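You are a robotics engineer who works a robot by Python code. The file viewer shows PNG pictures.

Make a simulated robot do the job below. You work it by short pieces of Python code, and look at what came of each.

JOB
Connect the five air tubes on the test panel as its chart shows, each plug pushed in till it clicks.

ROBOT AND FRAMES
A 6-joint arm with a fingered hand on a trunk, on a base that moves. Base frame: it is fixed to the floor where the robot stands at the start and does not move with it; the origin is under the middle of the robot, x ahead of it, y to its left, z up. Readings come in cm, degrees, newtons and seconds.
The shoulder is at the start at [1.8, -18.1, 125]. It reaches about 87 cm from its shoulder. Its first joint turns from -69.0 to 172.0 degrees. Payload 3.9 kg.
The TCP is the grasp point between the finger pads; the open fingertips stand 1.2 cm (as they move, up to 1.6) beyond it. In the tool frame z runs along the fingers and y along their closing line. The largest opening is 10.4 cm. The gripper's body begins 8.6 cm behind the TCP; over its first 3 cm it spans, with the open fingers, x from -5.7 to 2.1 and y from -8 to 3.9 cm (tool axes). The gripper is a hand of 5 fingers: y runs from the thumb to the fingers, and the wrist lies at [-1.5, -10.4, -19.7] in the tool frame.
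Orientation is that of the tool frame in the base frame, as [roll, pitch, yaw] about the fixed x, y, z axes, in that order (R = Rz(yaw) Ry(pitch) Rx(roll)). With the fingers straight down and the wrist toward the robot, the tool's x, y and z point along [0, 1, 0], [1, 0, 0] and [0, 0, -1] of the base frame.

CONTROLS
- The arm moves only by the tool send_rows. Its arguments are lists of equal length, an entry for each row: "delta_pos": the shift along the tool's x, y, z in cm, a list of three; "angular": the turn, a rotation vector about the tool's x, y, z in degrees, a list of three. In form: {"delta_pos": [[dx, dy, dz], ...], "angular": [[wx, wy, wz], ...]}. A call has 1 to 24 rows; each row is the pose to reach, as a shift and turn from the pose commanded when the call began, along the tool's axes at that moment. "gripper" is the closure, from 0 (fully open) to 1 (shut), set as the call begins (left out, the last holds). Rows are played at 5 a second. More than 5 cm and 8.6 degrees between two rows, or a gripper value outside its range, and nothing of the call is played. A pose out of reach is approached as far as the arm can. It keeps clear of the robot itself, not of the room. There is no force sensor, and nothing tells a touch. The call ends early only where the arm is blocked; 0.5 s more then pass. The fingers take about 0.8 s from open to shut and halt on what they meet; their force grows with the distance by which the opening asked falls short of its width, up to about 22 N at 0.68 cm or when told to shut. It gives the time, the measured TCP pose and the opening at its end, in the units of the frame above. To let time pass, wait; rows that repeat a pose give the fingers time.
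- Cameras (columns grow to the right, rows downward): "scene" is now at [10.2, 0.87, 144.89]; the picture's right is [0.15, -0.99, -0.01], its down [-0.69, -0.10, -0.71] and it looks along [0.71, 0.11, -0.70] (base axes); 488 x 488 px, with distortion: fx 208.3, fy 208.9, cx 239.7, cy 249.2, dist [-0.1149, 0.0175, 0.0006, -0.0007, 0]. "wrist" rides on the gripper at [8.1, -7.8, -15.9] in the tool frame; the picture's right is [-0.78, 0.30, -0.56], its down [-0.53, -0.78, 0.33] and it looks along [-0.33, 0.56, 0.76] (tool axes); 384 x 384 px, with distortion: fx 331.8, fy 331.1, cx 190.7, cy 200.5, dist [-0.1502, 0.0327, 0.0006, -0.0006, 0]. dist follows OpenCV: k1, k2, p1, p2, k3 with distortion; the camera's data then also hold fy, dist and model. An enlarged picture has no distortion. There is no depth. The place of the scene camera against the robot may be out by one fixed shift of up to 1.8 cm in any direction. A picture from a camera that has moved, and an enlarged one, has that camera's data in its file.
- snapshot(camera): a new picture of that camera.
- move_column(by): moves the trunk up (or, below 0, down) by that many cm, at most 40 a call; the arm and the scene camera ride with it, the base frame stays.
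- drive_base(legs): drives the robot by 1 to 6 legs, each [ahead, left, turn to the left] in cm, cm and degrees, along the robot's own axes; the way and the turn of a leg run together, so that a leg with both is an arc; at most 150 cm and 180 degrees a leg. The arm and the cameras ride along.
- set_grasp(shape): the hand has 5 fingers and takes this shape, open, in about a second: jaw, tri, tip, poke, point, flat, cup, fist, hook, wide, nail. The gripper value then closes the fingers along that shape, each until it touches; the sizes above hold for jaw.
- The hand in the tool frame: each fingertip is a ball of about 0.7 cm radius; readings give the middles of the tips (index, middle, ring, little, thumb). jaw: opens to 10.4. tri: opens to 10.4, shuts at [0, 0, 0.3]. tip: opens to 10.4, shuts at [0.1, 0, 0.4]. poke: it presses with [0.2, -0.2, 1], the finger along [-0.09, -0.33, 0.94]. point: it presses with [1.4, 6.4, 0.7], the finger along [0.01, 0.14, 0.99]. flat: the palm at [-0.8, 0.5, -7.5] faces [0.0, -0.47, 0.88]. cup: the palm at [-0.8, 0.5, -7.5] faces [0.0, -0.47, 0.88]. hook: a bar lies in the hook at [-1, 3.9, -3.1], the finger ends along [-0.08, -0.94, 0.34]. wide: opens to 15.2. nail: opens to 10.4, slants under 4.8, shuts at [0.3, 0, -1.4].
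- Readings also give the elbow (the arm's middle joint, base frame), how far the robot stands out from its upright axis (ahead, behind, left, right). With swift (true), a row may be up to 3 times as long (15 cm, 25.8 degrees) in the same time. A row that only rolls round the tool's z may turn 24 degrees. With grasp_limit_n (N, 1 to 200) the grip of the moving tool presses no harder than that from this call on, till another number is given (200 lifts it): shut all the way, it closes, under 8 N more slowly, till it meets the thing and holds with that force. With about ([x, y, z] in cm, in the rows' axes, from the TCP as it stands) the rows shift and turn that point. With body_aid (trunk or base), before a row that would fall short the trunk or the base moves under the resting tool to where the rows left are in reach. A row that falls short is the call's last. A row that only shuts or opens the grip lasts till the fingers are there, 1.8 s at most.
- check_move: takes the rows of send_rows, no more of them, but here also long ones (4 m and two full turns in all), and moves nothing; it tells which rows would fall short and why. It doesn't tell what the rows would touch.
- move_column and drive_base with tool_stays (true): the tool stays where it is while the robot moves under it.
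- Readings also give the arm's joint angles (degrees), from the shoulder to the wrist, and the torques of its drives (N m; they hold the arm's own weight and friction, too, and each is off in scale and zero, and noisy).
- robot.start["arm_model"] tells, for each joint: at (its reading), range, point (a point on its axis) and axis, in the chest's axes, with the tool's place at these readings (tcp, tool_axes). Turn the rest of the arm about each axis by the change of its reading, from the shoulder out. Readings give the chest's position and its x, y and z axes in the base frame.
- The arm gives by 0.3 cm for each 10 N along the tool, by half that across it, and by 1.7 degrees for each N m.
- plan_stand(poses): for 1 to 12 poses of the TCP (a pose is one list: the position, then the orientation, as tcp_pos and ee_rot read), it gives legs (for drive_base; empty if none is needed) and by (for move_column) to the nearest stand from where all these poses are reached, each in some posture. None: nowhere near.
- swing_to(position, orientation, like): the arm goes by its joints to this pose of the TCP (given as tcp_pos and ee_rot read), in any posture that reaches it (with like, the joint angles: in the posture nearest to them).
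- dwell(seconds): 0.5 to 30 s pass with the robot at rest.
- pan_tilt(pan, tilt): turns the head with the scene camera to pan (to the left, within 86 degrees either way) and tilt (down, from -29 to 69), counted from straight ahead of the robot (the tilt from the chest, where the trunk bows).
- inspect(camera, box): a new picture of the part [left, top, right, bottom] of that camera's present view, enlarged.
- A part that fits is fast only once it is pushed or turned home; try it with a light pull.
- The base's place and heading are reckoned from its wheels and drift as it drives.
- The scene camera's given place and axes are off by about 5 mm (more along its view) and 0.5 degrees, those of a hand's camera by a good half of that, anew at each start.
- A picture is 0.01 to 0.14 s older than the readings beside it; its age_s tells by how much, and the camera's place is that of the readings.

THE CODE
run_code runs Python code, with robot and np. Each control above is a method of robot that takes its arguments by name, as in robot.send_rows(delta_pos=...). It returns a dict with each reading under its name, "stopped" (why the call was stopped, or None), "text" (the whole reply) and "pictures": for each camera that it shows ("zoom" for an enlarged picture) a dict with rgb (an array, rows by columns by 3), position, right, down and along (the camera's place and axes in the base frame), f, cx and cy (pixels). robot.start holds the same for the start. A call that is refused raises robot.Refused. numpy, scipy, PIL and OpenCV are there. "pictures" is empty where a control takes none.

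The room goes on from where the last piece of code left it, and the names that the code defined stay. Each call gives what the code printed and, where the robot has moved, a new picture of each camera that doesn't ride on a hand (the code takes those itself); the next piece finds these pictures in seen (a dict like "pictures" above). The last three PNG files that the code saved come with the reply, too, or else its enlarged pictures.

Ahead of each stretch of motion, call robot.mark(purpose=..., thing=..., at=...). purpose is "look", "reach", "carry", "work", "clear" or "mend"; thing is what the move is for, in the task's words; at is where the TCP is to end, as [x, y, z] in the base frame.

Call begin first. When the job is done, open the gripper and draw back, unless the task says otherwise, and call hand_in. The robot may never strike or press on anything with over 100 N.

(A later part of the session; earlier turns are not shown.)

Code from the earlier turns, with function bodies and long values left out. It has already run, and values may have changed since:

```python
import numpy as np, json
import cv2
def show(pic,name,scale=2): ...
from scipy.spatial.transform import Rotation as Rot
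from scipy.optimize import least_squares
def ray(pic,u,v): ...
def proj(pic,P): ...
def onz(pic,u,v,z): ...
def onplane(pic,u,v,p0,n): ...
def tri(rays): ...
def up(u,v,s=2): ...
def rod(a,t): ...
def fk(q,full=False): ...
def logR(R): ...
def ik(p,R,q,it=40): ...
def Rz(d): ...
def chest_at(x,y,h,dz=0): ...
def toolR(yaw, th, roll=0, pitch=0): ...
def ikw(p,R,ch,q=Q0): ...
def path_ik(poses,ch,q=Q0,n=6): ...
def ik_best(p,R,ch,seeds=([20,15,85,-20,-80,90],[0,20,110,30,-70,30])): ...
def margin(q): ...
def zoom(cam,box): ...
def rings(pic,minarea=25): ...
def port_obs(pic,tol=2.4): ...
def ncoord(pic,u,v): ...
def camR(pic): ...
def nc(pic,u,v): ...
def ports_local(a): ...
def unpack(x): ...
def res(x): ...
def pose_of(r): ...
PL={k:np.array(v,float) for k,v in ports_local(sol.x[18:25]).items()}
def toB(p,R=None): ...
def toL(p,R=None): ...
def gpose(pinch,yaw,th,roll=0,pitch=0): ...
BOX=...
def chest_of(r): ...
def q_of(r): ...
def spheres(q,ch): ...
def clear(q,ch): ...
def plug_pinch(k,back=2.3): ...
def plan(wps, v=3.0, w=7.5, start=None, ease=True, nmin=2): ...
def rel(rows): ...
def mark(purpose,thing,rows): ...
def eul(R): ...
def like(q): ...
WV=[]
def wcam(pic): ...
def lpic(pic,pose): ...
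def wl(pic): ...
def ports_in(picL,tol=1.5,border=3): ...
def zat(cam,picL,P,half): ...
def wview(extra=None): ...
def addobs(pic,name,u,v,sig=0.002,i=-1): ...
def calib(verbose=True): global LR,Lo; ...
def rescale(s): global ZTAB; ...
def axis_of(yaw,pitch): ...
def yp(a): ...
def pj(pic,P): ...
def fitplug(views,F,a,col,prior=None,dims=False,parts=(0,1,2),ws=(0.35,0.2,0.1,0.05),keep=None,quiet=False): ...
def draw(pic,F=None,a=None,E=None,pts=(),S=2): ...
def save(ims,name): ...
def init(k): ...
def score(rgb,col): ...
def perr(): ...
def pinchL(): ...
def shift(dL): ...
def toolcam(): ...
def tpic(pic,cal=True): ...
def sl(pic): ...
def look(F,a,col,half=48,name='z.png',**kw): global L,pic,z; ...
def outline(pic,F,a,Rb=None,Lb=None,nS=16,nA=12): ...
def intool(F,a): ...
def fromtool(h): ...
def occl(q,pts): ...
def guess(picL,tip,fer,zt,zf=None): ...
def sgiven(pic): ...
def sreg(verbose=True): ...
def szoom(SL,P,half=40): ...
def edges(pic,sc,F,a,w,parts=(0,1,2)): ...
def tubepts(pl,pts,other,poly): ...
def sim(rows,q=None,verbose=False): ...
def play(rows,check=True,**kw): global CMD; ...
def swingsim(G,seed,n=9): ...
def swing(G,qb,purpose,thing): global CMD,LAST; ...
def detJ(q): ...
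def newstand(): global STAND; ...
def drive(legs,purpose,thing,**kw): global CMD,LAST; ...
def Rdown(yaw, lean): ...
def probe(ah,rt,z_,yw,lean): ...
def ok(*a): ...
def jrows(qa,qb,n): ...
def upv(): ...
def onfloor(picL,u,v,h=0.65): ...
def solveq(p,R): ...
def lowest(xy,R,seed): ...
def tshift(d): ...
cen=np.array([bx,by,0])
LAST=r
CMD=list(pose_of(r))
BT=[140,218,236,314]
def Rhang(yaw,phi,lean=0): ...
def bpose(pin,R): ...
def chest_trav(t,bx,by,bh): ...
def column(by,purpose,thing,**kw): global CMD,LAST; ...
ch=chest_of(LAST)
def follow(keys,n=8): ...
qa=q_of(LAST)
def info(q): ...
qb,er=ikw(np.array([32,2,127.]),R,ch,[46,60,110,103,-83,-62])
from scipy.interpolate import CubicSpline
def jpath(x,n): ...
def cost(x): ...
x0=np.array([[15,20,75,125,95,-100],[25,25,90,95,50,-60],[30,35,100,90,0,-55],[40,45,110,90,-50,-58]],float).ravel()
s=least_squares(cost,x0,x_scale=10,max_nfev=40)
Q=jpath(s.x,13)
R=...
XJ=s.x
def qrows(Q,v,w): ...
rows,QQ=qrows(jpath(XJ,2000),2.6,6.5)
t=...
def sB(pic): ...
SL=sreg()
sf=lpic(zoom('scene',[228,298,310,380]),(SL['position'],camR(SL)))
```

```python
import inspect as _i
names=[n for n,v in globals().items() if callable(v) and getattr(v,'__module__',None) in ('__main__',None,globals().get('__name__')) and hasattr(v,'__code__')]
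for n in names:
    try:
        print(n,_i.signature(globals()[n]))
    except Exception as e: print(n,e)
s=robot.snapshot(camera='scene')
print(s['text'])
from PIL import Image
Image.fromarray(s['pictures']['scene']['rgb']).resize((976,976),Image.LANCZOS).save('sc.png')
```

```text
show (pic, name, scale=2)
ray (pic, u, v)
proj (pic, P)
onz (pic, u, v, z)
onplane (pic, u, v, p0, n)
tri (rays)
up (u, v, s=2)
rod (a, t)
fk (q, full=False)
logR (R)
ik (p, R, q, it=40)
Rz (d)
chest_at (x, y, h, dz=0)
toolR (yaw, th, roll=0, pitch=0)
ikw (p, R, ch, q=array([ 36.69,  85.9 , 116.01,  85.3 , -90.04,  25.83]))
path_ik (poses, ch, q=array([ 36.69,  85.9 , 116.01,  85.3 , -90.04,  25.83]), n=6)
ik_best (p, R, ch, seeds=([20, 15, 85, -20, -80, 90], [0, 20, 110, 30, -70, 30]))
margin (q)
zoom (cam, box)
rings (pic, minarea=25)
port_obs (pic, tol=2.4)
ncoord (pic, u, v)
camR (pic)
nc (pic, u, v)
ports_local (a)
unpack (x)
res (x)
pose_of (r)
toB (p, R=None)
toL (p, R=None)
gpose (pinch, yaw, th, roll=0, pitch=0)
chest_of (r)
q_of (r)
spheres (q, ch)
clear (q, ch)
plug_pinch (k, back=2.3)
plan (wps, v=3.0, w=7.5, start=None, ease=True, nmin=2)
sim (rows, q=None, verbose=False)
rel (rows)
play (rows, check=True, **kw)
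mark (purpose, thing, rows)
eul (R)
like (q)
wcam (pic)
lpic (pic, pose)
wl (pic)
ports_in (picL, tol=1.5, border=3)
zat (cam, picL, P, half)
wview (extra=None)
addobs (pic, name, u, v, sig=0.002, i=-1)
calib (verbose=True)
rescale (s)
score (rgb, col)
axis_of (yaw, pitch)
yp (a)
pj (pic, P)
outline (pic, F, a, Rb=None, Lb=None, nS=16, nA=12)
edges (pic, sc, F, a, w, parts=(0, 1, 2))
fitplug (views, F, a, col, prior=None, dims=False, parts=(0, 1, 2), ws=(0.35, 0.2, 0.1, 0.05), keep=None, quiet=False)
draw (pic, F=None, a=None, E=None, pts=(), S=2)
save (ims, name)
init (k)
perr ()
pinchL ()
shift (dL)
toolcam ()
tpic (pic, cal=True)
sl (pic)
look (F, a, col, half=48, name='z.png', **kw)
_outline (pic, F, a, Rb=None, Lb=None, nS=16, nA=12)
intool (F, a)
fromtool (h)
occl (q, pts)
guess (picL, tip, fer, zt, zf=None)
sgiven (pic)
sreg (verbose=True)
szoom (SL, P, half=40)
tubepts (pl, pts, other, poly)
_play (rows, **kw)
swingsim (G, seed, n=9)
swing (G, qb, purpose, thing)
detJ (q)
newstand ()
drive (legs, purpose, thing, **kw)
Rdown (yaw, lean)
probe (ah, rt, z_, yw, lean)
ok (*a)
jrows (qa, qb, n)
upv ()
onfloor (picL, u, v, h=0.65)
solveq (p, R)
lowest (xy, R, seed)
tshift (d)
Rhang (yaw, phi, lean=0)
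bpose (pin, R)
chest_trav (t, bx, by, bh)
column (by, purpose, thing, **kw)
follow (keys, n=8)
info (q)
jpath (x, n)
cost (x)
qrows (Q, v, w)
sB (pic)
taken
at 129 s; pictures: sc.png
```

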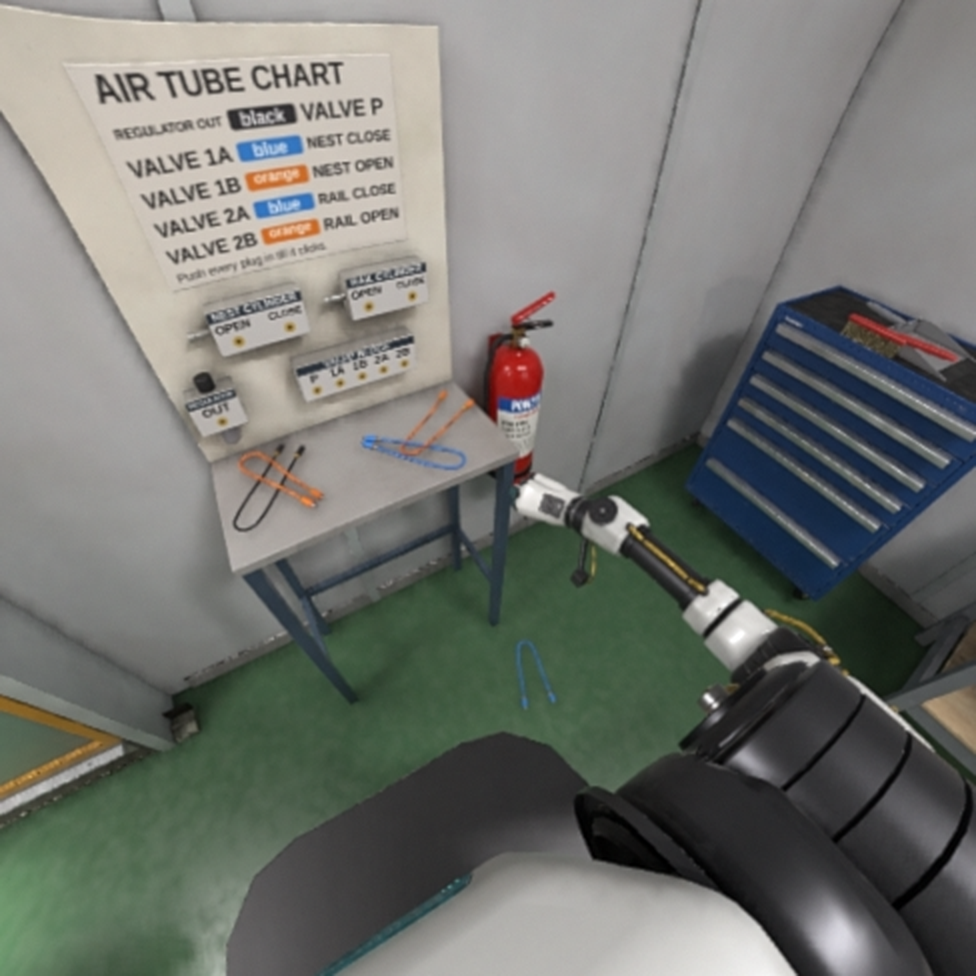

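```python
a=zoom('scene',[105,175,265,335]);b=zoom('scene',[228,300,308,380])
save([cv2.resize(a['rgb'],None,fx=2,fy=2,interpolation=cv2.INTER_CUBIC)],'a.png');save([cv2.resize(b['rgb'],None,fx=2,fy=2,interpolation=cv2.INTER_CUBIC)],'b.png')
```

```text
at 129 s; pictures: a.png, b.png
```

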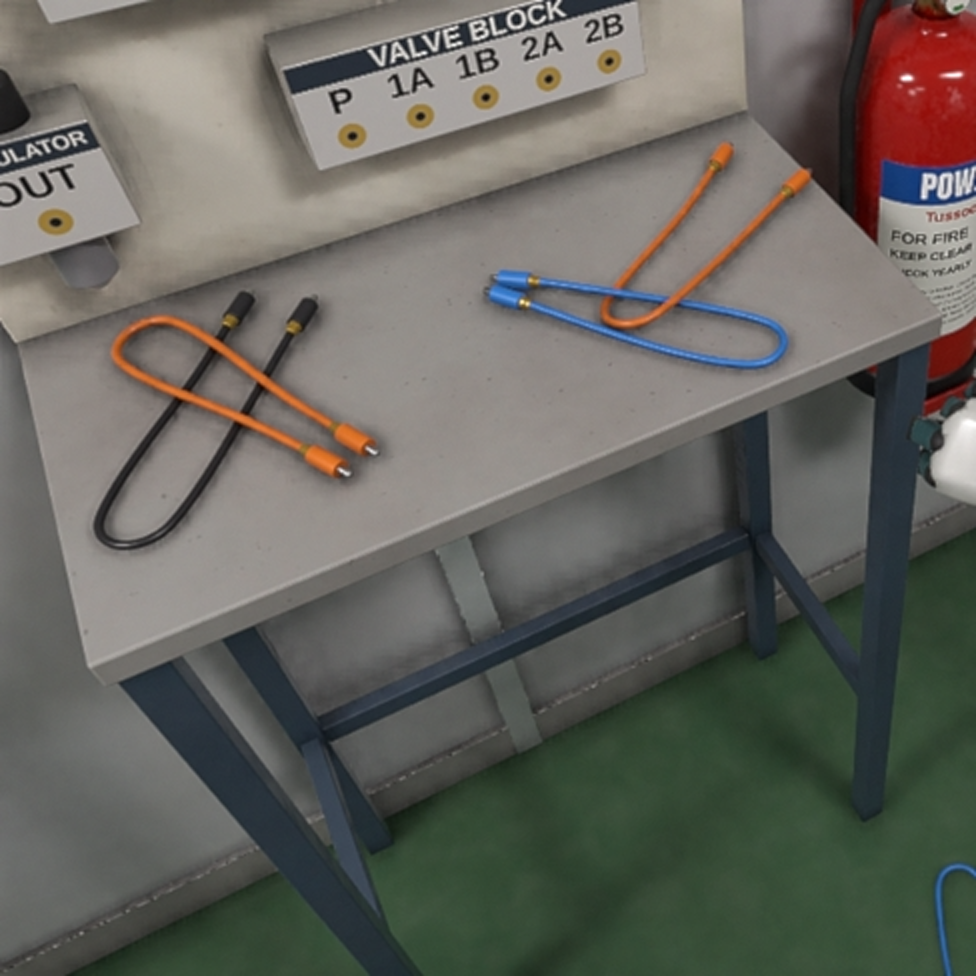

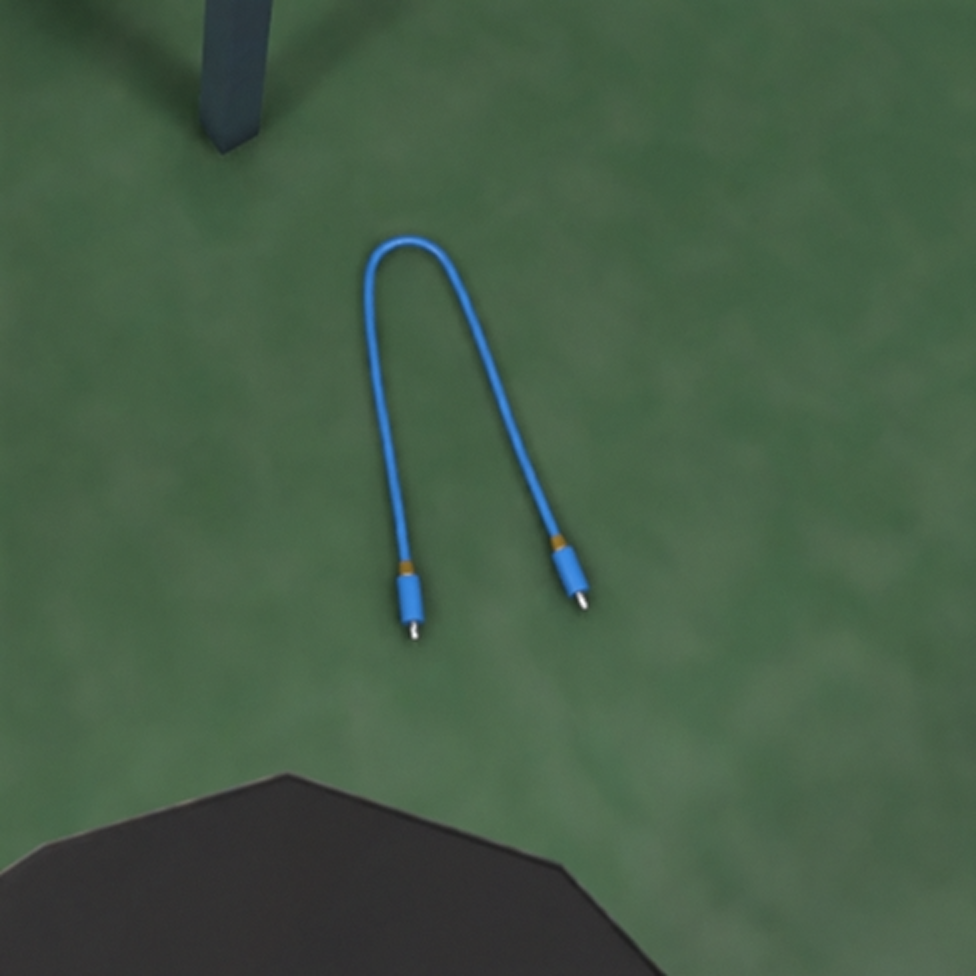

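```python
import os,time
print(os.getcwd())
for f in sorted(os.listdir('.'),key=lambda f:os.path.getmtime(f)): print(f,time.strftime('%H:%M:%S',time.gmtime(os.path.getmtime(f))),end=' | ')
print()
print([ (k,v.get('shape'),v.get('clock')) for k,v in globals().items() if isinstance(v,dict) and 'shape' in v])
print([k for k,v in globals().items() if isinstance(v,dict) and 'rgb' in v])
print([(i,v['r'].get('shape'),v['r']['clock'],v['r']['finger_gap']) for i,v in enumerate(WV)])
import linecache
ks=[k for k in linecache.cache.keys() if 'site-packages' not in k and 'python3' not in k];print(len(ks),ks[:5],ks[-5:])
```

```text
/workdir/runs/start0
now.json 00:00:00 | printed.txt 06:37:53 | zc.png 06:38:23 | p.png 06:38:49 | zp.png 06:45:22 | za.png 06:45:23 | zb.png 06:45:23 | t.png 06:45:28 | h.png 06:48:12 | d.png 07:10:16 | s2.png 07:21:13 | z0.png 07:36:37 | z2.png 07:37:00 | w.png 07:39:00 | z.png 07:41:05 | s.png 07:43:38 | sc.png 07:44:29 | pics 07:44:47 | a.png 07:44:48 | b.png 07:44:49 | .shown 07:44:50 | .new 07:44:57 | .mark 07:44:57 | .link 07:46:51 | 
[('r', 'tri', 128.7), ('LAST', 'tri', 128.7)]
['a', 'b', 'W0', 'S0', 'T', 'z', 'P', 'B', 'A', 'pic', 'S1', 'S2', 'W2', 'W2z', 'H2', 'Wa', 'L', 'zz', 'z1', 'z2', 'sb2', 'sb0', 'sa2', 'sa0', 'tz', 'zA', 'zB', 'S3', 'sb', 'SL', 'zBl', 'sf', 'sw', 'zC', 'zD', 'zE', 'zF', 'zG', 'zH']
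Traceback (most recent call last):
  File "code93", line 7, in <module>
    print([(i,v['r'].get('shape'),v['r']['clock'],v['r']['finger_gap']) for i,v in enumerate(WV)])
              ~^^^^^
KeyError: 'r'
at 129 s; pictures: none, as the robot has not moved
```

```python
fs=sorted(os.listdir('pics'),key=lambda f:os.path.getmtime('pics/'+f));print(len(fs),fs[-40:])
ims=[]
for k in ['zA','zB','z1','z2','zC','zD','zE','zF','zG','zH','sw','W2z']:
    im=cv2.resize(globals()[k]['rgb'],(384,384),interpolation=cv2.INTER_AREA).copy();cv2.putText(im,k,(5,25),0,0.8,(255,0,0),2);ims.append(im)
Image.fromarray(np.vstack([np.hstack(ims[i:i+4]) for i in (0,4,8)])).save('m.png')
```

```text
474 ['185_zoom.png', '003_zoom.png', '091_scene.json', '160_zoom.json', '072_zoom.png', '338_scene.png', '180_zoom.png', '028_zoom.png', '062_wrist.png', '009_zoom.json', '186_zoom.json', '002_zoom.png', '423_zoom.json', '028_zoom.json', '046_wrist.png', '198_zoom.png', '162_scene.png', '069_scene.png', '161_zoom.json', '019_zoom.png', '144_zoom.png', '062_wrist.json', '181_scene.json', '026_zoom.png', '386_zoom.png', '146_zoom.png', '005_zoom.json', '124_zoom.png', '178_zoom.png', '398_scene.png', '035_scene.png', '001_scene.json', '134_wrist.json', '068_zoom.json', '099_wrist.json', '131_zoom.json', '067_wrist.json', '389_scene.png', '085_scene.json', '445_scene.png']
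at 129 s; pictures: m.png
```

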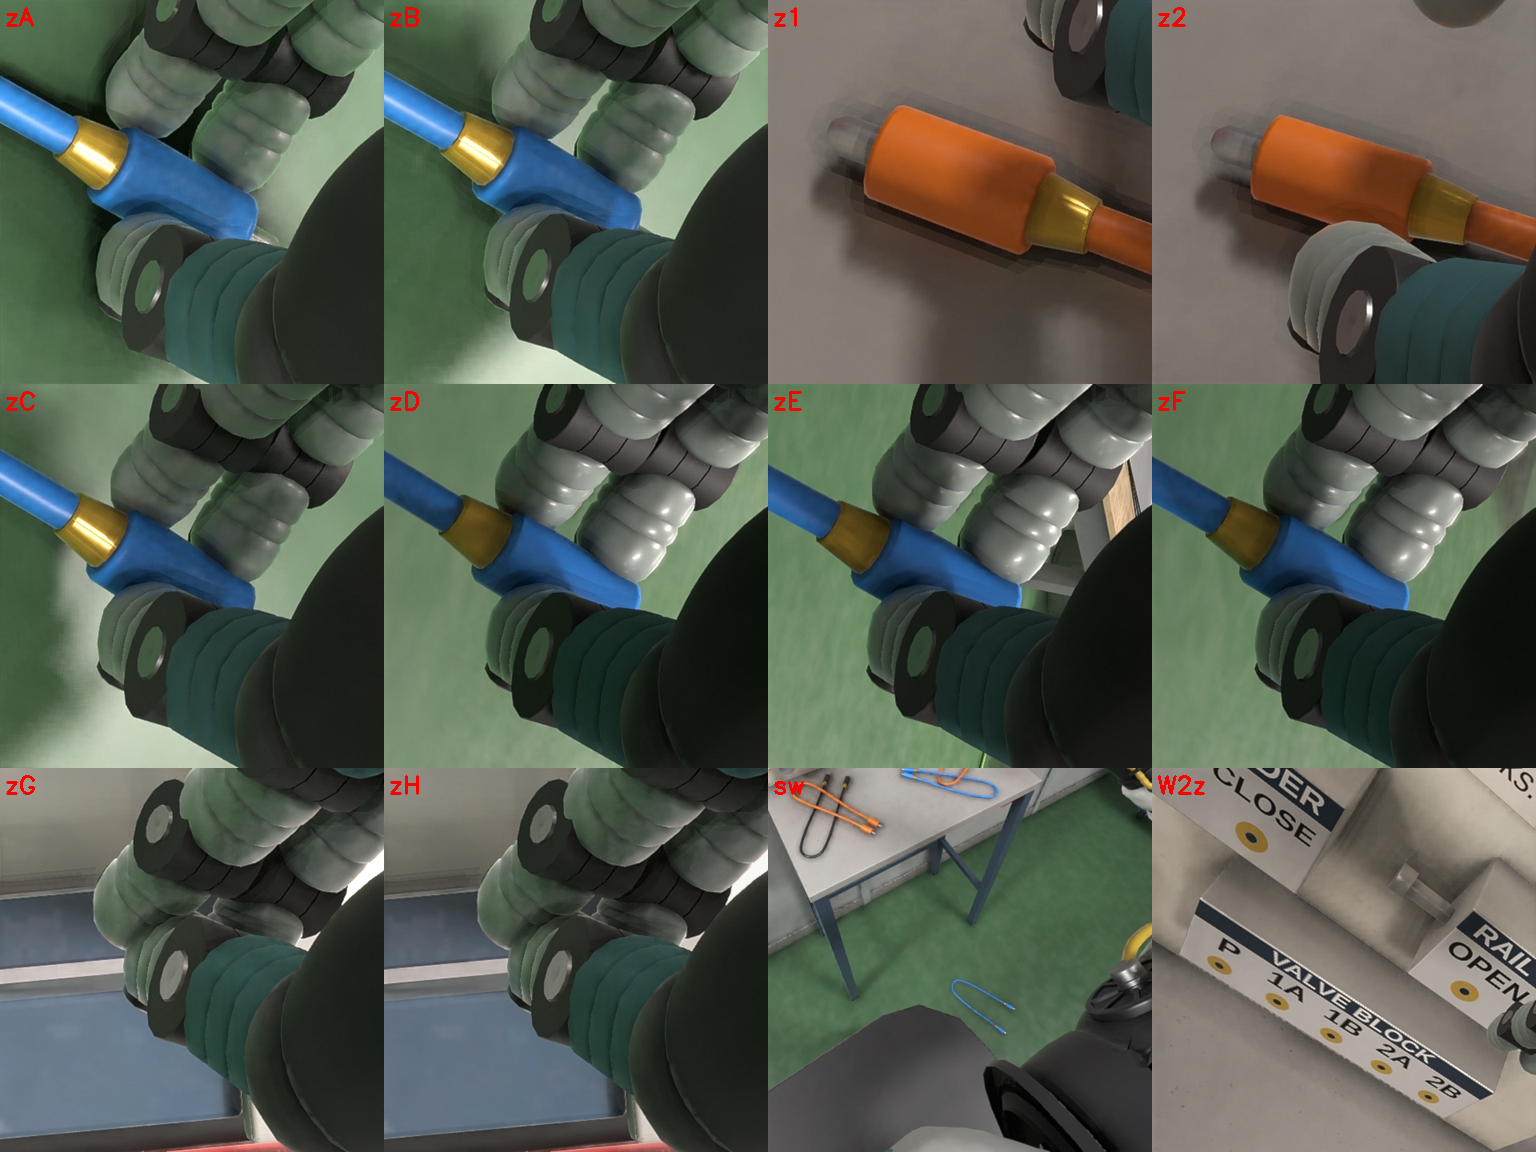

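```python
fs=sorted(f for f in os.listdir('pics') if f.endswith('_wrist.png'));print(len(fs))
ims=[]
for f in fs:
    im=cv2.resize(np.array(Image.open('pics/'+f).convert('RGB'))[130:340,90:300],(210,210)).copy();cv2.putText(im,f[:3],(5,20),0,0.6,(255,0,0),2);ims.append(im)
while len(ims)%8: ims.append(ims[0]*0)
Image.fromarray(np.vstack([np.hstack(ims[i:i+8]) for i in range(0,len(ims),8)])).save('m.png')
```

```text
39
at 129 s; pictures: m.png
```

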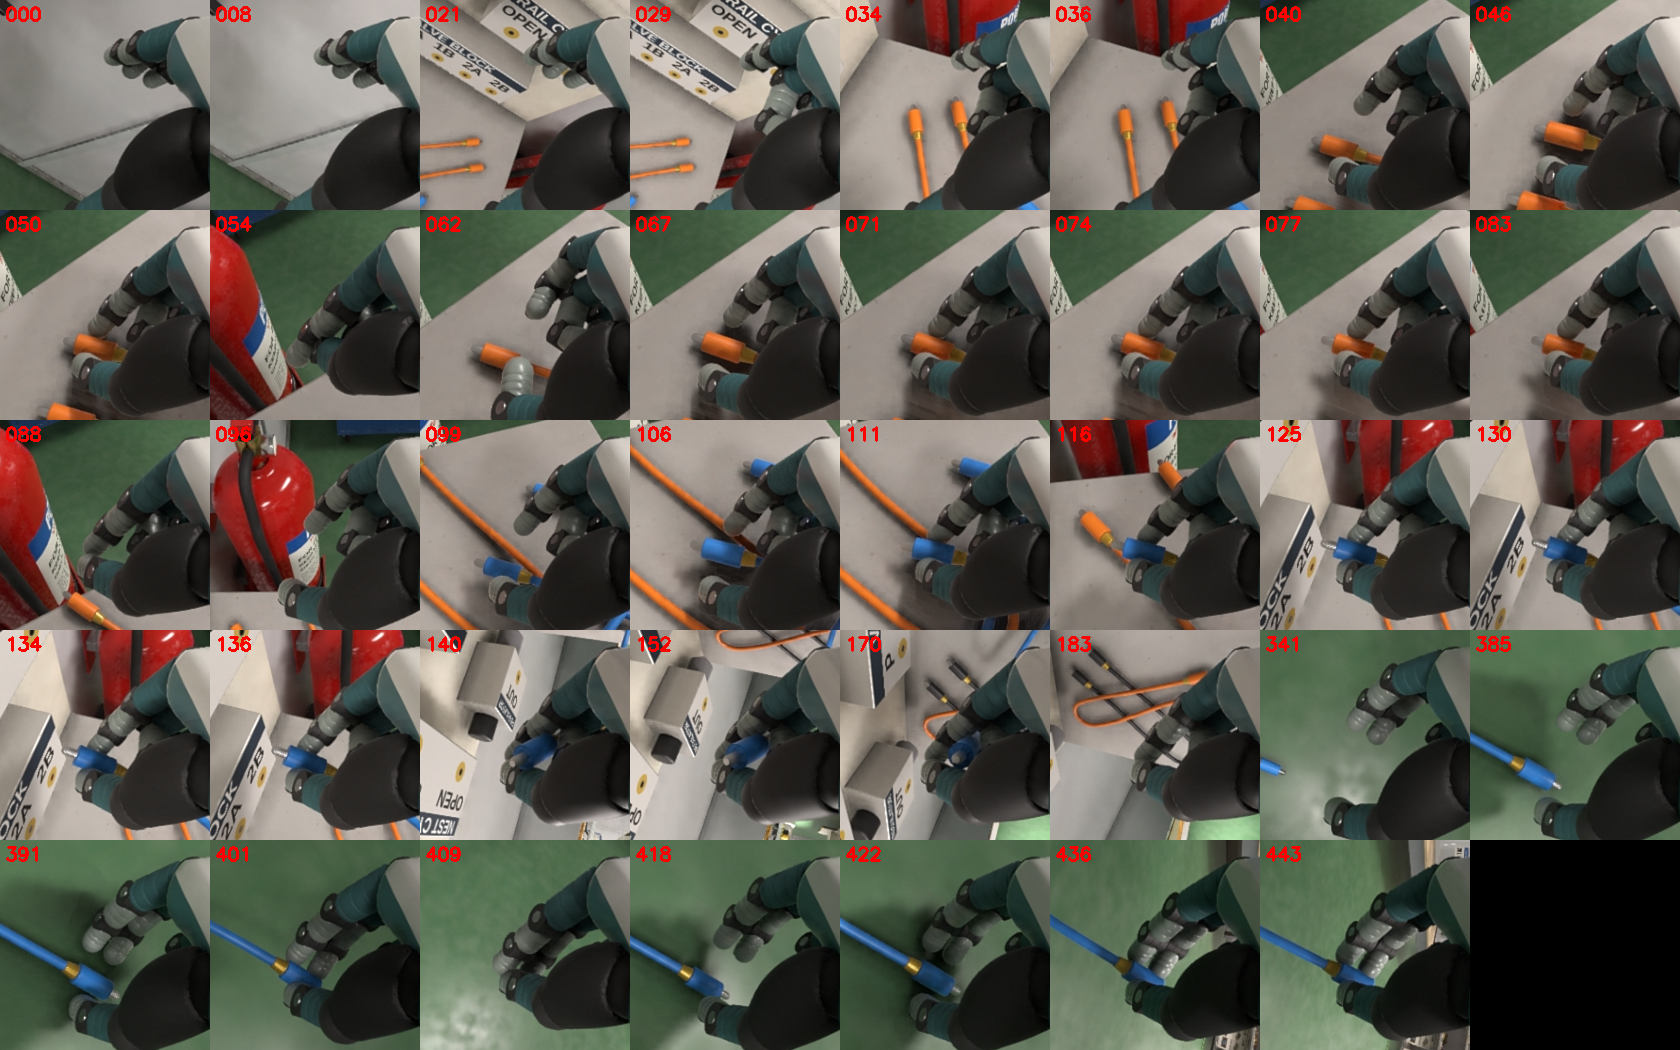

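```python
zc=zoom('scene',[250,228,330,308]);zr=zoom('scene',[140,115,220,195]);zn=zoom('scene',[85,130,165,210])
p,R=pose_of(LAST)
im=cv2.resize(zc['rgb'],None,fx=2,fy=2,interpolation=cv2.INTER_CUBIC).copy()
for t,c in [([8.1,-7.8,-15.9],(255,0,0)),([8.6,-8.6,-17],(255,255,0)),([0,-8.6,-17],(0,255,255)),([0,0,0],(255,0,255)),([-1.5,-10.4,-19.7],(0,255,0))]:
    u=proj(zc,p+R@np.array(t))[0];cv2.drawMarker(im,tuple(int(x) for x in u*2),c,cv2.MARKER_CROSS,12,1)
C=p+R@np.array([8.6,-8.6,-17]);d=(C-zc['position'])@zc['along'];u=proj(zc,C)[0];cv2.circle(im,tuple(int(x) for x in u*2),int(2*2.3*zc['f']/d),(255,255,0),1)
print(2*zc['f']/d,'px per cm',R.T@zc['along'],R.T@zc['right'],R.T@zc['down'])
save([im],'a.png');save([cv2.resize(x['rgb'],None,fx=1.6,fy=1.6,interpolation=cv2.INTER_CUBIC) for x in (zn,zr)],'b.png')
```

```text
34.891939822597635 px per cm [ 0.138 -0.258  0.956] [-0.323 -0.925 -0.202] [ 0.936 -0.28  -0.211]
at 129 s; pictures: a.png, b.png
```

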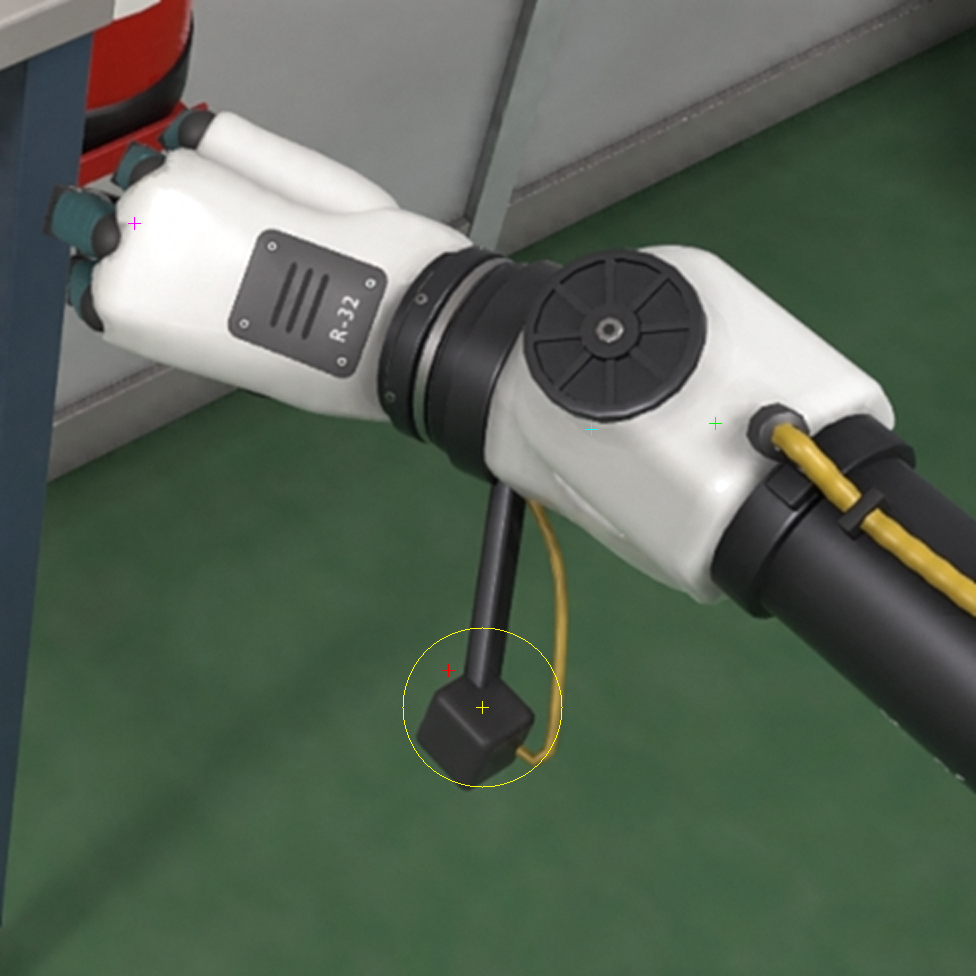

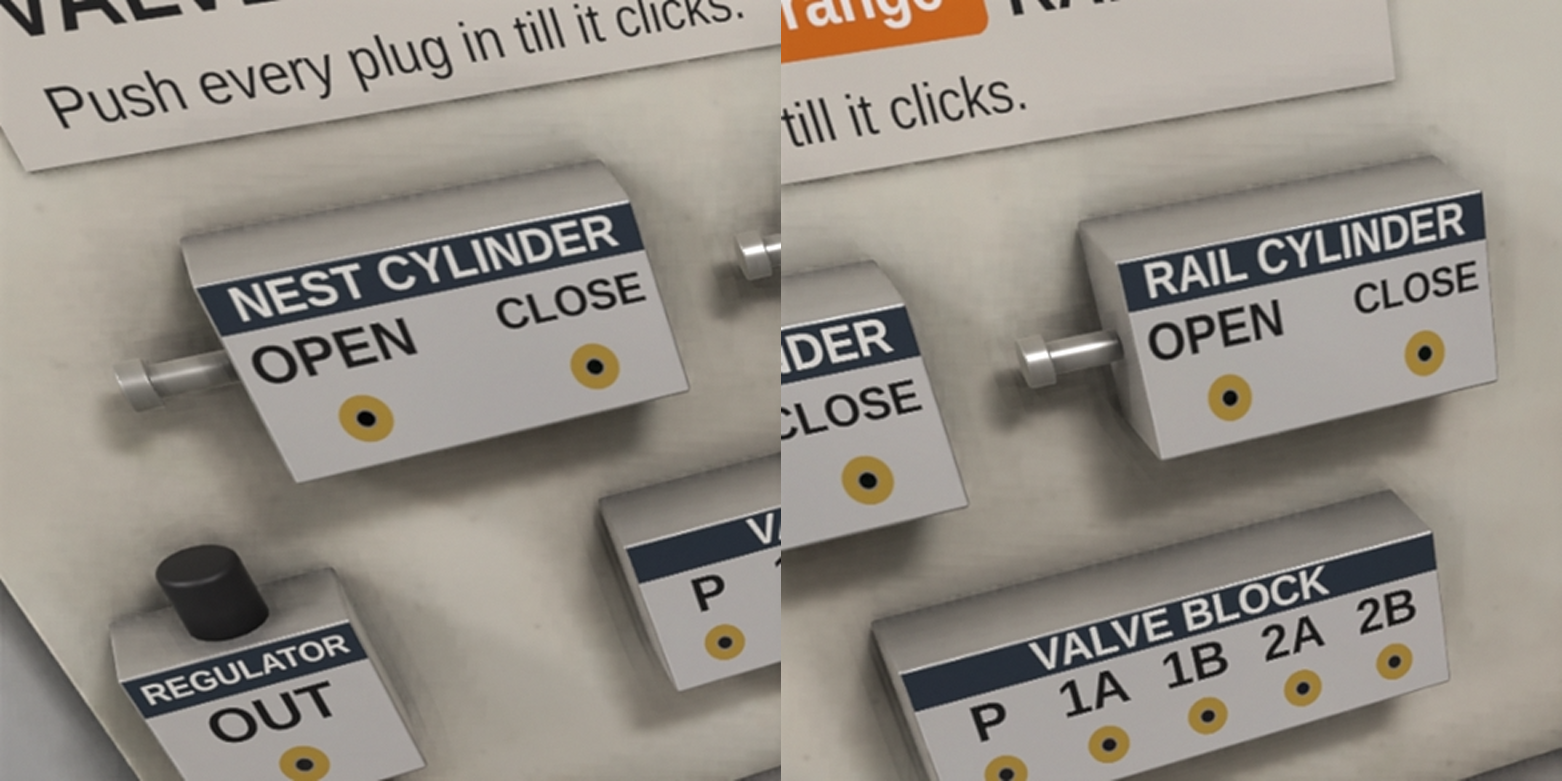

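```python
BOX['rod1']=(np.array([1.3,-1,15]),np.array([3.9,4.2,17.6]));BOX['rod2']=(np.array([1.3,23,15]),np.array([3.9,28.2,17.6]))
SL=sreg();zr=szoom(SL,[2.5,2,16],30)
im=draw(zr,pts=[np.array(x) for x in [(2.5,-0.9,16),(2.5,3,16),(2.5,4,16),(0,-1,20),(0,-1,12.2),(5,-1,20),(0,8,20),(0,8,12.2)]]);save([im],'a.png')
print(PL)
ROLL={'P':39,'1A':27,'1B':14,'2A':-2,'2B':54,'REG':10,'NO':15,'NC':15,'RO':15,'RC':15}
tg={k:gpose(PL[k]+[-1.65,0,0],0,16,ROLL[k]) for k in PL}
tg['b1n']=gpose([-8.65,3.1,-10.65],50,10,-6);tg['mid']=gpose([-12,5,-10.65],0,10,-6);tg['rt']=gpose([-14,-12,-10.65],0,10,-6);tg['lf']=gpose([-14,20,-10.65],0,10,-6)
for st in [(14,56,-4.5,0),(8,56,-4.5,0),(8,50,-4.5,0),(8,56,-4.5,-8),(14,50,-4.5,0),(8,42,-4.5,0),(8,60,-4.5,5)]:
    ch=chest_at(*st);print(st)
    for k,G in tg.items():
        q,er=ik_best(*toB(*G),ch)
        print('   ',k,q.round(0),round(er,2),clear(q,ch))
```

```text
cam', 'rod1')
    1A [  40.   20.   89.    8. -113.   92.] 0.01 (np.float64(0.9), 'cam', 'panel')
    1B [  39.   20.   85.   -6. -107.   85.] 0.0 (np.float64(0.9), 'cam', 'panel')
    2A [ 37.  19.  82. -21. -97.  80.] 0.0 (np.float64(-0.9), 'cam', 'rod1')
    2B [ 67.  39.  31.  36. -97.  71.] 0.01 (np.float64(0.9), 'cam', 'panel')
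    REG [  38.  -23.   83.  -52. -105.   88.] 2.01 (np.float64(0.7), 'cam', 'panel')
    NO [  57.  -10.   88.  -38. -115.   77.] 5.72 (np.float64(-1.0), 'pip', 'nest')
    NC [  57.    4.   89.  -25. -115.   76.] 6.06 (np.float64(0.6), 'pip', 'nest')
    RO [  58.   25.   80.   -4. -115.   76.] 1.71 (np.float64(0.4), 'pip', 'rail')
    RC [  63.   33.   65.    1. -108.   71.] 0.0 (np.float64(0.9), 'cam', 'panel')
    b1n [  5.  25. 108.   1. -73.  50.] 0.0 (np.float64(6.0), 'little', 'table')
    mid [ 15.   4.  98. -39. -97.  82.] 0.0 (np.float64(5.2), 'cam', 'valve')
    rt [ 10.  34.  93.  -9. -91.  90.] 0.0 (np.float64(6.0), 'little', 'table')
    lf [ 11. -23.  98. -67. -92.  83.] 0.53 (np.float64(6.1), 'little', 'table')
(8, 56, -4.5, 0)
    P [  50.   15.   72.   14. -108.   95.] 0.0 (np.float64(0.5), 'cam', 'rod1')
    1A [  51.   15.   69.    2. -105.   89.] 0.01 (np.float64(0.9), 'cam', 'panel')
    1B [ 50.  15.  66. -11. -98.  84.] 0.01 (np.float64(0.9), 'cam', 'panel')
    2A [ 48.  15.  63. -26. -88.  82.] 0.0 (np.float64(-0.9), 'cam', 'rod1')
    2B [ 85.  32.   2.  22. -85.  62.] 5.48 (np.float64(-1.9), 'cam', 'rail')
    REG [  48.  -21.   66.  -46. -102.   96.] 0.0 (np.float64(0.9), 'cam', 'panel')
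    NO [  63.   -9.   72.  -33. -115.   85.] 1.69 (np.float64(0.4), 'pip', 'nest')
    NC [  64.    2.   72.  -24. -115.   81.] 1.0 (np.float64(0.9), 'cam', 'panel')
    RO [  68.   20.   59.  -10. -107.   76.] 0.01 (np.float64(0.9), 'cam', 'panel')
    RC [ 78.  27.  38.  -9. -94.  70.] 0.0 (np.float64(0.9), 'cam', 'panel')
    b1n [ 17.  18.  95.  -3. -71.  44.] 0.0 (np.float64(6.0), 'little', 'table')
    mid [ 25.   2.  83. -41. -94.  85.] 0.0 (np.float64(5.2), 'cam', 'valve')
    rt [ 23.  26.  78. -17. -86.  85.] 0.0 (np.float64(6.0), 'little', 'table')
    lf [ 21. -20.  84. -63. -93.  88.] 0.0 (np.float64(6.0), 'little', 'table')
(8, 50, -4.5, 0)
    P [  48.    8.   78.    8. -112.   98.] 0.0 (np.float64(0.5), 'cam', 'rod1')
    1A [  48.    8.   75.   -4. -108.   91.] 0.0 (np.float64(0.9), 'cam', 'panel')
    1B [  48.    8.   72.  -17. -102.   86.] 0.01 (np.float64(0.9), 'cam', 'panel')
    2A [ 46.   8.  69. -32. -93.  83.] 0.0 (np.float64(-0.9), 'cam', 'rod1')
    2B [ 74.  30.  22.  29. -92.  75.] 0.01 (np.float64(0.9), 'cam', 'panel')
    REG [  49.  -23.   61.  -50. -102.  101.] 5.19 (np.float64(0.2), 'cam', 'panel')
    NO [  63.  -17.   71.  -38. -115.   88.] 1.8 (np.float64(0.3), 'pip', 'nest')
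    NC [  63.   -5.   74.  -30. -115.   83.] 1.97 (np.float64(0.6), 'pip', 'nest')
    RO [  65.   14.   68.  -14. -113.   78.] 0.0 (np.float64(0.9), 'cam', 'panel')
    RC [  69.   23.   56.   -8. -105.   74.] 0.01 (np.float64(0.9), 'cam', 'panel')
    b1n [ 16.   8.  99. -12. -74.  43.] 0.0 (np.float64(6.0), 'little', 'table')
    mid [ 24.  -6.  84. -49. -94.  85.] 0.0 (np.float64(5.2), 'cam', 'valve')
    rt [ 21.  19.  85. -24. -91.  85.] 0.01 (np.float64(6.0), 'little', 'table')
    lf [ 20. -23.  81. -71. -93.  92.] 5.03 (np.float64(6.0), 'cam', 'reg')
(8, 56, -4.5, -8)
    P [  58.   15.   73.   13. -115.   95.] 1.3 (np.float64(0.6), 'pip', 'valve')
    1A [  59.   15.   70.    0. -113.   87.] 0.0 (np.float64(0.9), 'cam', 'panel')
    1B [  58.   15.   67.  -12. -106.   80.] 0.0 (np.float64(0.9), 'cam', 'panel')
    2A [ 56.  15.  65. -27. -96.  76.] 0.0 (np.float64(-0.9), 'cam', 'rod1')
    2B [  75.   33.   33.   28. -106.   72.] 4.85 (np.float64(-2.0), 'cam', 'rail')
    REG [  56.  -21.   67.  -46. -110.   92.] 0.01 (np.float64(0.9), 'cam', 'panel')
    NO [  74.   -9.   66.  -33. -115.   83.] 4.38 (np.float64(-1.0), 'pip', 'nest')
    NC [  75.    2.   66.  -25. -115.   78.] 3.26 (np.float64(0.4), 'pip', 'nest')
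    RO [  80.   18.   51.  -15. -110.   72.] 0.0 (np.float64(0.9), 'cam', 'panel')
    RC [ 95.  25.  22. -16. -92.  68.] 0.0 (np.float64(0.9), 'cam', 'panel')
    b1n [ 23.  21. 103.   1. -84.  42.] 0.0 (np.float64(6.0), 'little', 'table')
    mid [  30.    3.   90.  -41. -103.   76.] 0.0 (np.float64(5.2), 'cam', 'valve')
    rt [ 27.  29.  86. -14. -97.  79.] 0.0 (np.float64(6.0), 'little', 'table')
    lf [  27.  -22.   91.  -66. -101.   77.] 0.0 (np.float64(6.0), 'little', 'table')
(14, 50, -4.5, 0)
    P [  38.   11.   96.   13. -115.  102.] 2.53 (np.float64(-0.2), 'pip', 'valve')
    1A [  39.   11.   93.   -1. -115.   92.] 0.96 (np.float64(0.8), 'pip', 'valve')
    1B [  38.   11.   90.  -14. -111.   85.] 0.0 (np.float64(0.9), 'cam', 'panel')
    2A [  36.   11.   86.  -29. -101.   79.] 0.0 (np.float64(-0.9), 'cam', 'rod1')
    2B [  47.   39.   64.   49. -105.   90.] 0.02 (np.float64(0.9), 'cam', 'panel')
    REG [  38.  -23.   80.  -60. -104.   92.] 10.31 (np.float64(-0.4), 'cam', 'rod2')
    NO [  56.  -20.   87.  -46. -115.   79.] 4.98 (np.float64(-1.0), 'pip', 'nest')
    NC [  56.   -6.   90.  -35. -115.   76.] 6.32 (np.float64(0.7), 'pip', 'nest')
    RO [  56.   18.   87.  -11. -115.   77.] 4.65 (np.float64(-1.0), 'pip', 'rail')
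    RC [  58.   29.   77.   -0. -115.   75.] 0.53 (np.float64(0.9), 'cam', 'panel')
    b1n [  6.  12. 111. -10. -77.  45.] 0.0 (np.float64(6.0), 'little', 'table')
    mid [ 14.  -7.  98. -50. -96.  81.] 0.01 (np.float64(5.2), 'cam', 'valve')
    rt [  9.  25.  99. -18. -96.  88.] 0.0 (np.float64(6.0), 'little', 'table')
    lf [  9. -23.  95. -77. -89.  86.] 9.29 (np.float64(6.1), 'cam', 'reg')
(8, 42, -4.5, 0)
    P [  46.   -3.   82.   -2. -113.  101.] 0.0 (np.float64(0.5), 'cam', 'rod1')
    1A [  47.   -3.   79.  -14. -111.   93.] 0.0 (np.float64(0.9), 'cam', 'panel')
    1B [  46.   -2.   76.  -26. -105.   88.] 0.0 (np.float64(0.9), 'cam', 'panel')
    2A [ 44.  -2.  73. -41. -97.  84.] 0.0 (np.float64(-0.9), 'cam', 'rod1')
    2B [  52.   27.   63.   38. -105.   95.] 0.0 (np.float64(0.9), 'cam', 'panel')
    REG [  50.  -23.   55.  -55. -103.  108.] 14.67 (np.float64(-2.3), 'cam', 'nest')
    NO [  63.  -23.   66.  -44. -115.   94.] 3.68 (np.float64(0.3), 'pip', 'nest')
    NC [  62.  -16.   73.  -38. -115.   87.] 2.25 (np.float64(0.4), 'pip', 'nest')
    RO [  62.    4.   75.  -23. -115.   80.] 1.77 (np.float64(0.3), 'pip', 'rail')
    RC [  64.   15.   69.  -13. -114.   77.] 0.0 (np.float64(0.9), 'cam', 'panel')
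    b1n [ 16.  -6. 100. -26. -74.  40.] 0.0 (np.float64(6.0), 'little', 'table')
    mid [ 23. -18.  83. -61. -94.  88.] 0.0 (np.float64(5.2), 'cam', 'valve')
    rt [ 20.   8.  90. -36. -95.  83.] 0.0 (np.float64(6.0), 'little', 'table')
    lf [ 20. -23.  76. -81. -93.  97.] 14.95 (np.float64(6.1), 'thumb', 'table')
(8, 60, -4.5, 5)
    P [ 49.  19.  63.  16. -99.  92.] 0.0 (np.float64(0.5), 'cam', 'rod1')
    1A [ 50.  19.  60.   5. -95.  87.] 0.02 (np.float64(0.9), 'cam', 'panel')
    1B [ 49.  18.  57.  -8. -88.  84.] 0.01 (np.float64(0.9), 'cam', 'panel')
    2A [ 48.  18.  52. -24. -78.  85.] 0.01 (np.float64(-0.9), 'cam', 'rod1')
    2B [ 62.  34.  33.  34. -97.  65.] 10.35 (np.float64(-0.3), 'cam', 'rail')
    REG [ 44. -16.  65. -41. -96.  97.] 0.0 (np.float64(0.9), 'cam', 'panel')
    NO [  57.   -4.   73.  -28. -113.   85.] 0.0 (np.float64(0.9), 'cam', 'panel')
    NC [  58.    7.   71.  -18. -111.   82.] 0.0 (np.float64(0.9), 'cam', 'panel')
    RO [ 65.  23.  53.  -7. -99.  76.] 0.0 (np.float64(0.9), 'cam', 'panel')
    RC [ 86.  29.  13. -11. -75.  70.] 0.01 (np.float64(0.9), 'cam', 'panel')
    b1n [ 16.  22.  85.   1. -60.  45.] 0.0 (np.float64(6.0), 'little', 'table')
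    mid [ 23.   7.  75. -36. -85.  90.] 0.0 (np.float64(5.2), 'cam', 'valve')
    rt [ 25.  28.  64. -16. -74.  87.] 0.0 (np.float64(6.0), 'little', 'table')
    lf [ 19. -13.  80. -56. -89.  93.] 0.0 (np.float64(6.0), 'little', 'table')
at 129 s; pictures: a.png
```

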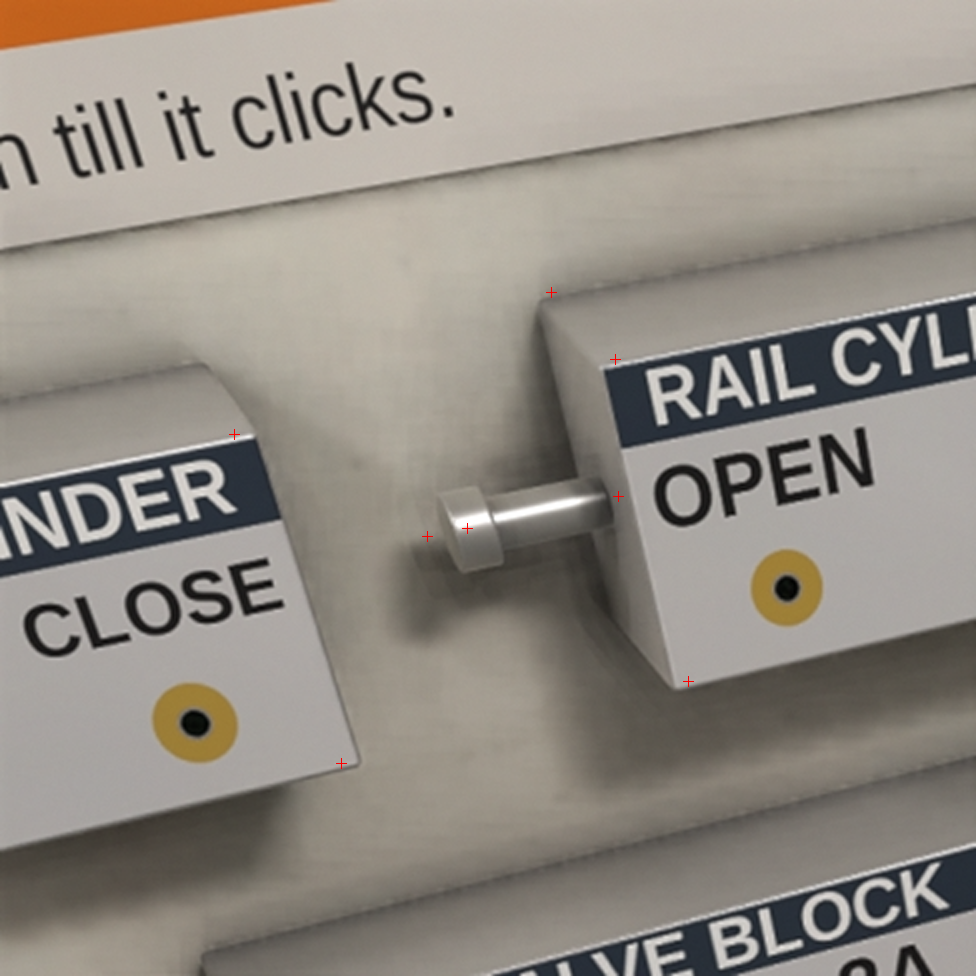

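```python
BOX['nest']=(np.array([0,7.5,11.9]),np.array([5.7,23.5,19.85]));BOX['rail']=(np.array([0,-16.5,11.9]),np.array([5.7,-0.6,19.85]))
BOX['rod1']=(np.array([1.5,-1,14.9]),np.array([3.5,3.5,16.9]));BOX['rod2']=(np.array([1.5,23,14.9]),np.array([3.5,27.6,16.9]))
ST=(10,58,-4.5);chN=chest_at(*ST)
Gh=gpose([-14.5,-2.5,-1.0],45,10,-6)
qh,er=ik_best(*toB(*Gh),chN);print(qh,er,clear(qh,chN))
q0=q_of(LAST);ch=chest_of(LAST)
s_=np.linspace(0,1,200)[:,None];Q=q0+(qh-q0)*s_
for q in Q[::20]:
    p,R=fk(q);print((ch[1]@p+ch[0]).round(1),q.round(0),clear(q,ch))
rows,Qs=qrows(Q,4.2,7.8);sim(rows)
for s in np.linspace(0,1,6): print(clear(qh,chest_at(-16.58+s*26.58,39.76+s*18.24,-4.5)))
print(robot.check_move(**rel(rows[:24]))['text'])
```

```text
[  2.657  52.222 115.586  20.399 -79.02   66.798] 0.002561272299172612 (np.float64(11.9), 'pip', 'valve')
[32.  -5.9 83.2] [  -5.   44.   93.  100.  -18. -106.] (np.float64(11.4), 'little', 'table')
[31.7 -4.2 83.8] [ -4.  45.  95.  92. -24. -89.] (np.float64(11.3), 'little', 'table')
[31.  -3.1 84.2] [ -3.  46.  98.  84. -30. -72.] (np.float64(11.4), 'little', 'table')
[30.1 -2.6 84.7] [ -3.  47. 100.  76. -36. -54.] (np.float64(11.6), 'little', 'table')
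[29.1 -2.7 85.5] [ -2.  48. 102.  68. -43. -37.] (np.float64(12.0), 'little', 'table')
[28.2 -3.3 86.5] [ -1.  48. 104.  60. -49. -19.] (np.float64(12.7), 'little', 'table')
[27.5 -4.3 87.8] [ -0.  49. 107.  52. -55.  -2.] (np.float64(13.9), 'little', 'table')
[26.9 -5.6 89.5] [  0.  50. 109.  44. -61.  15.] (np.float64(14.7), 'pip', 'table')
[26.6 -7.2 91.7] [  1.  51. 111.  36. -67.  33.] (np.float64(16.1), 'pip', 'table')
[26.4 -8.9 94.3] [  2.  51. 113.  28. -73.  50.] (np.float64(18.3), 'pip', 'table')
rows 19 clear (11.3, 'little', 'table') margin 28 err 0.02 maxdq 14 q2max 52 q [  3.  52. 116.  20. -79.  67.] OK
(np.float64(20.9), 'pip', 'table')
(np.float64(18.1), 'pip', 'table')
(np.float64(16.5), 'pip', 'table')
(np.float64(15.8), 'little', 'table')
(np.float64(15.7), 'little', 'table')
(np.float64(11.9), 'pip', 'valve')
every row is in reach
fingertips at the last pose, as now bent (base frame): [[27.3, -10.4, 97.1], [25.8, -11.3, 96.9], [22.9, -12.2, 103.3], [21.9, -13.0, 103.6], [26.3, -10.5, 97.1]]
at 129 s; pictures: scene
```

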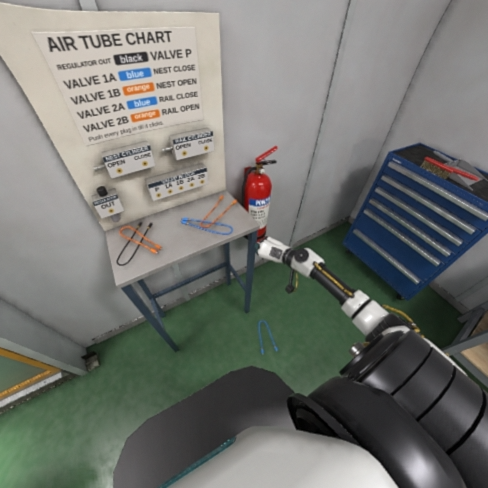

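```python
mark('reach','blue air tube plug',rows);r=play(rows,gripper=0.75,grasp_limit_n=7)
h=LAST['robot x, y, heading'];d=Rz(-h[2])@np.array([ST[0]-h[0],ST[1]-h[1],0])
r=drive([[round(d[0],1),round(d[1],1),0]],'reach','blue air tube plug')
print(r['fingertips'],r['finger_gap'])
pic=wview();calib();print(pinchL()[0])
SL=sreg();sb=szoom(SL,[-10,0,-10.7],40)
save([draw(wl(pic)),draw(sb)],'a.png')
```

```text
rows 19 clear (11.3, 'little', 'table') margin 28 err 0.02 maxdq 14 q2max 52 q [  3.  52. 116.  20. -79.  67.] OK
t 133.0 pinch [-39.68 -23.18  -0.6 ] err [0.04 0.08 0.08] [ 0.   0.1 -0.1] gap 2.56 q [  4.  52. 116.  20. -81.  66.] stopped None
t 135.7 [10.34, 57.72, -4.9] None gap 2.56
[[0.93, 1.97, 0.4], [-0.96, 1.99, 0.42], [-2.48, -0.74, -5.58], [-3.59, -0.76, -6.13], [-0.09, -2.12, 0.35]] 2.56
ports seen ['1B', '2A', '2B']
views 9 rms 0.42 dt [-0.134 -0.374 -0.218] [0.047 0.032 0.041] dr [-0.359 -0.063 -0.119] s -0.0003 
 Lo [67.751  9.09  97.341] [0.103 0.076 0.097] [-0.006 -0.081 -4.307] last e [-0.  0.  0.] [-0.001  0.     0.   ]
[-14.474  -2.544  -0.574]
scene reg ['1A', '1B', 'NC', 'NO', 'P', 'RC', 'REG', 'RO'] [0.06 0.16 0.14] [0.11 0.07 0.1 ] rms 0.53
at 136 s; pictures: scene, a.png
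```

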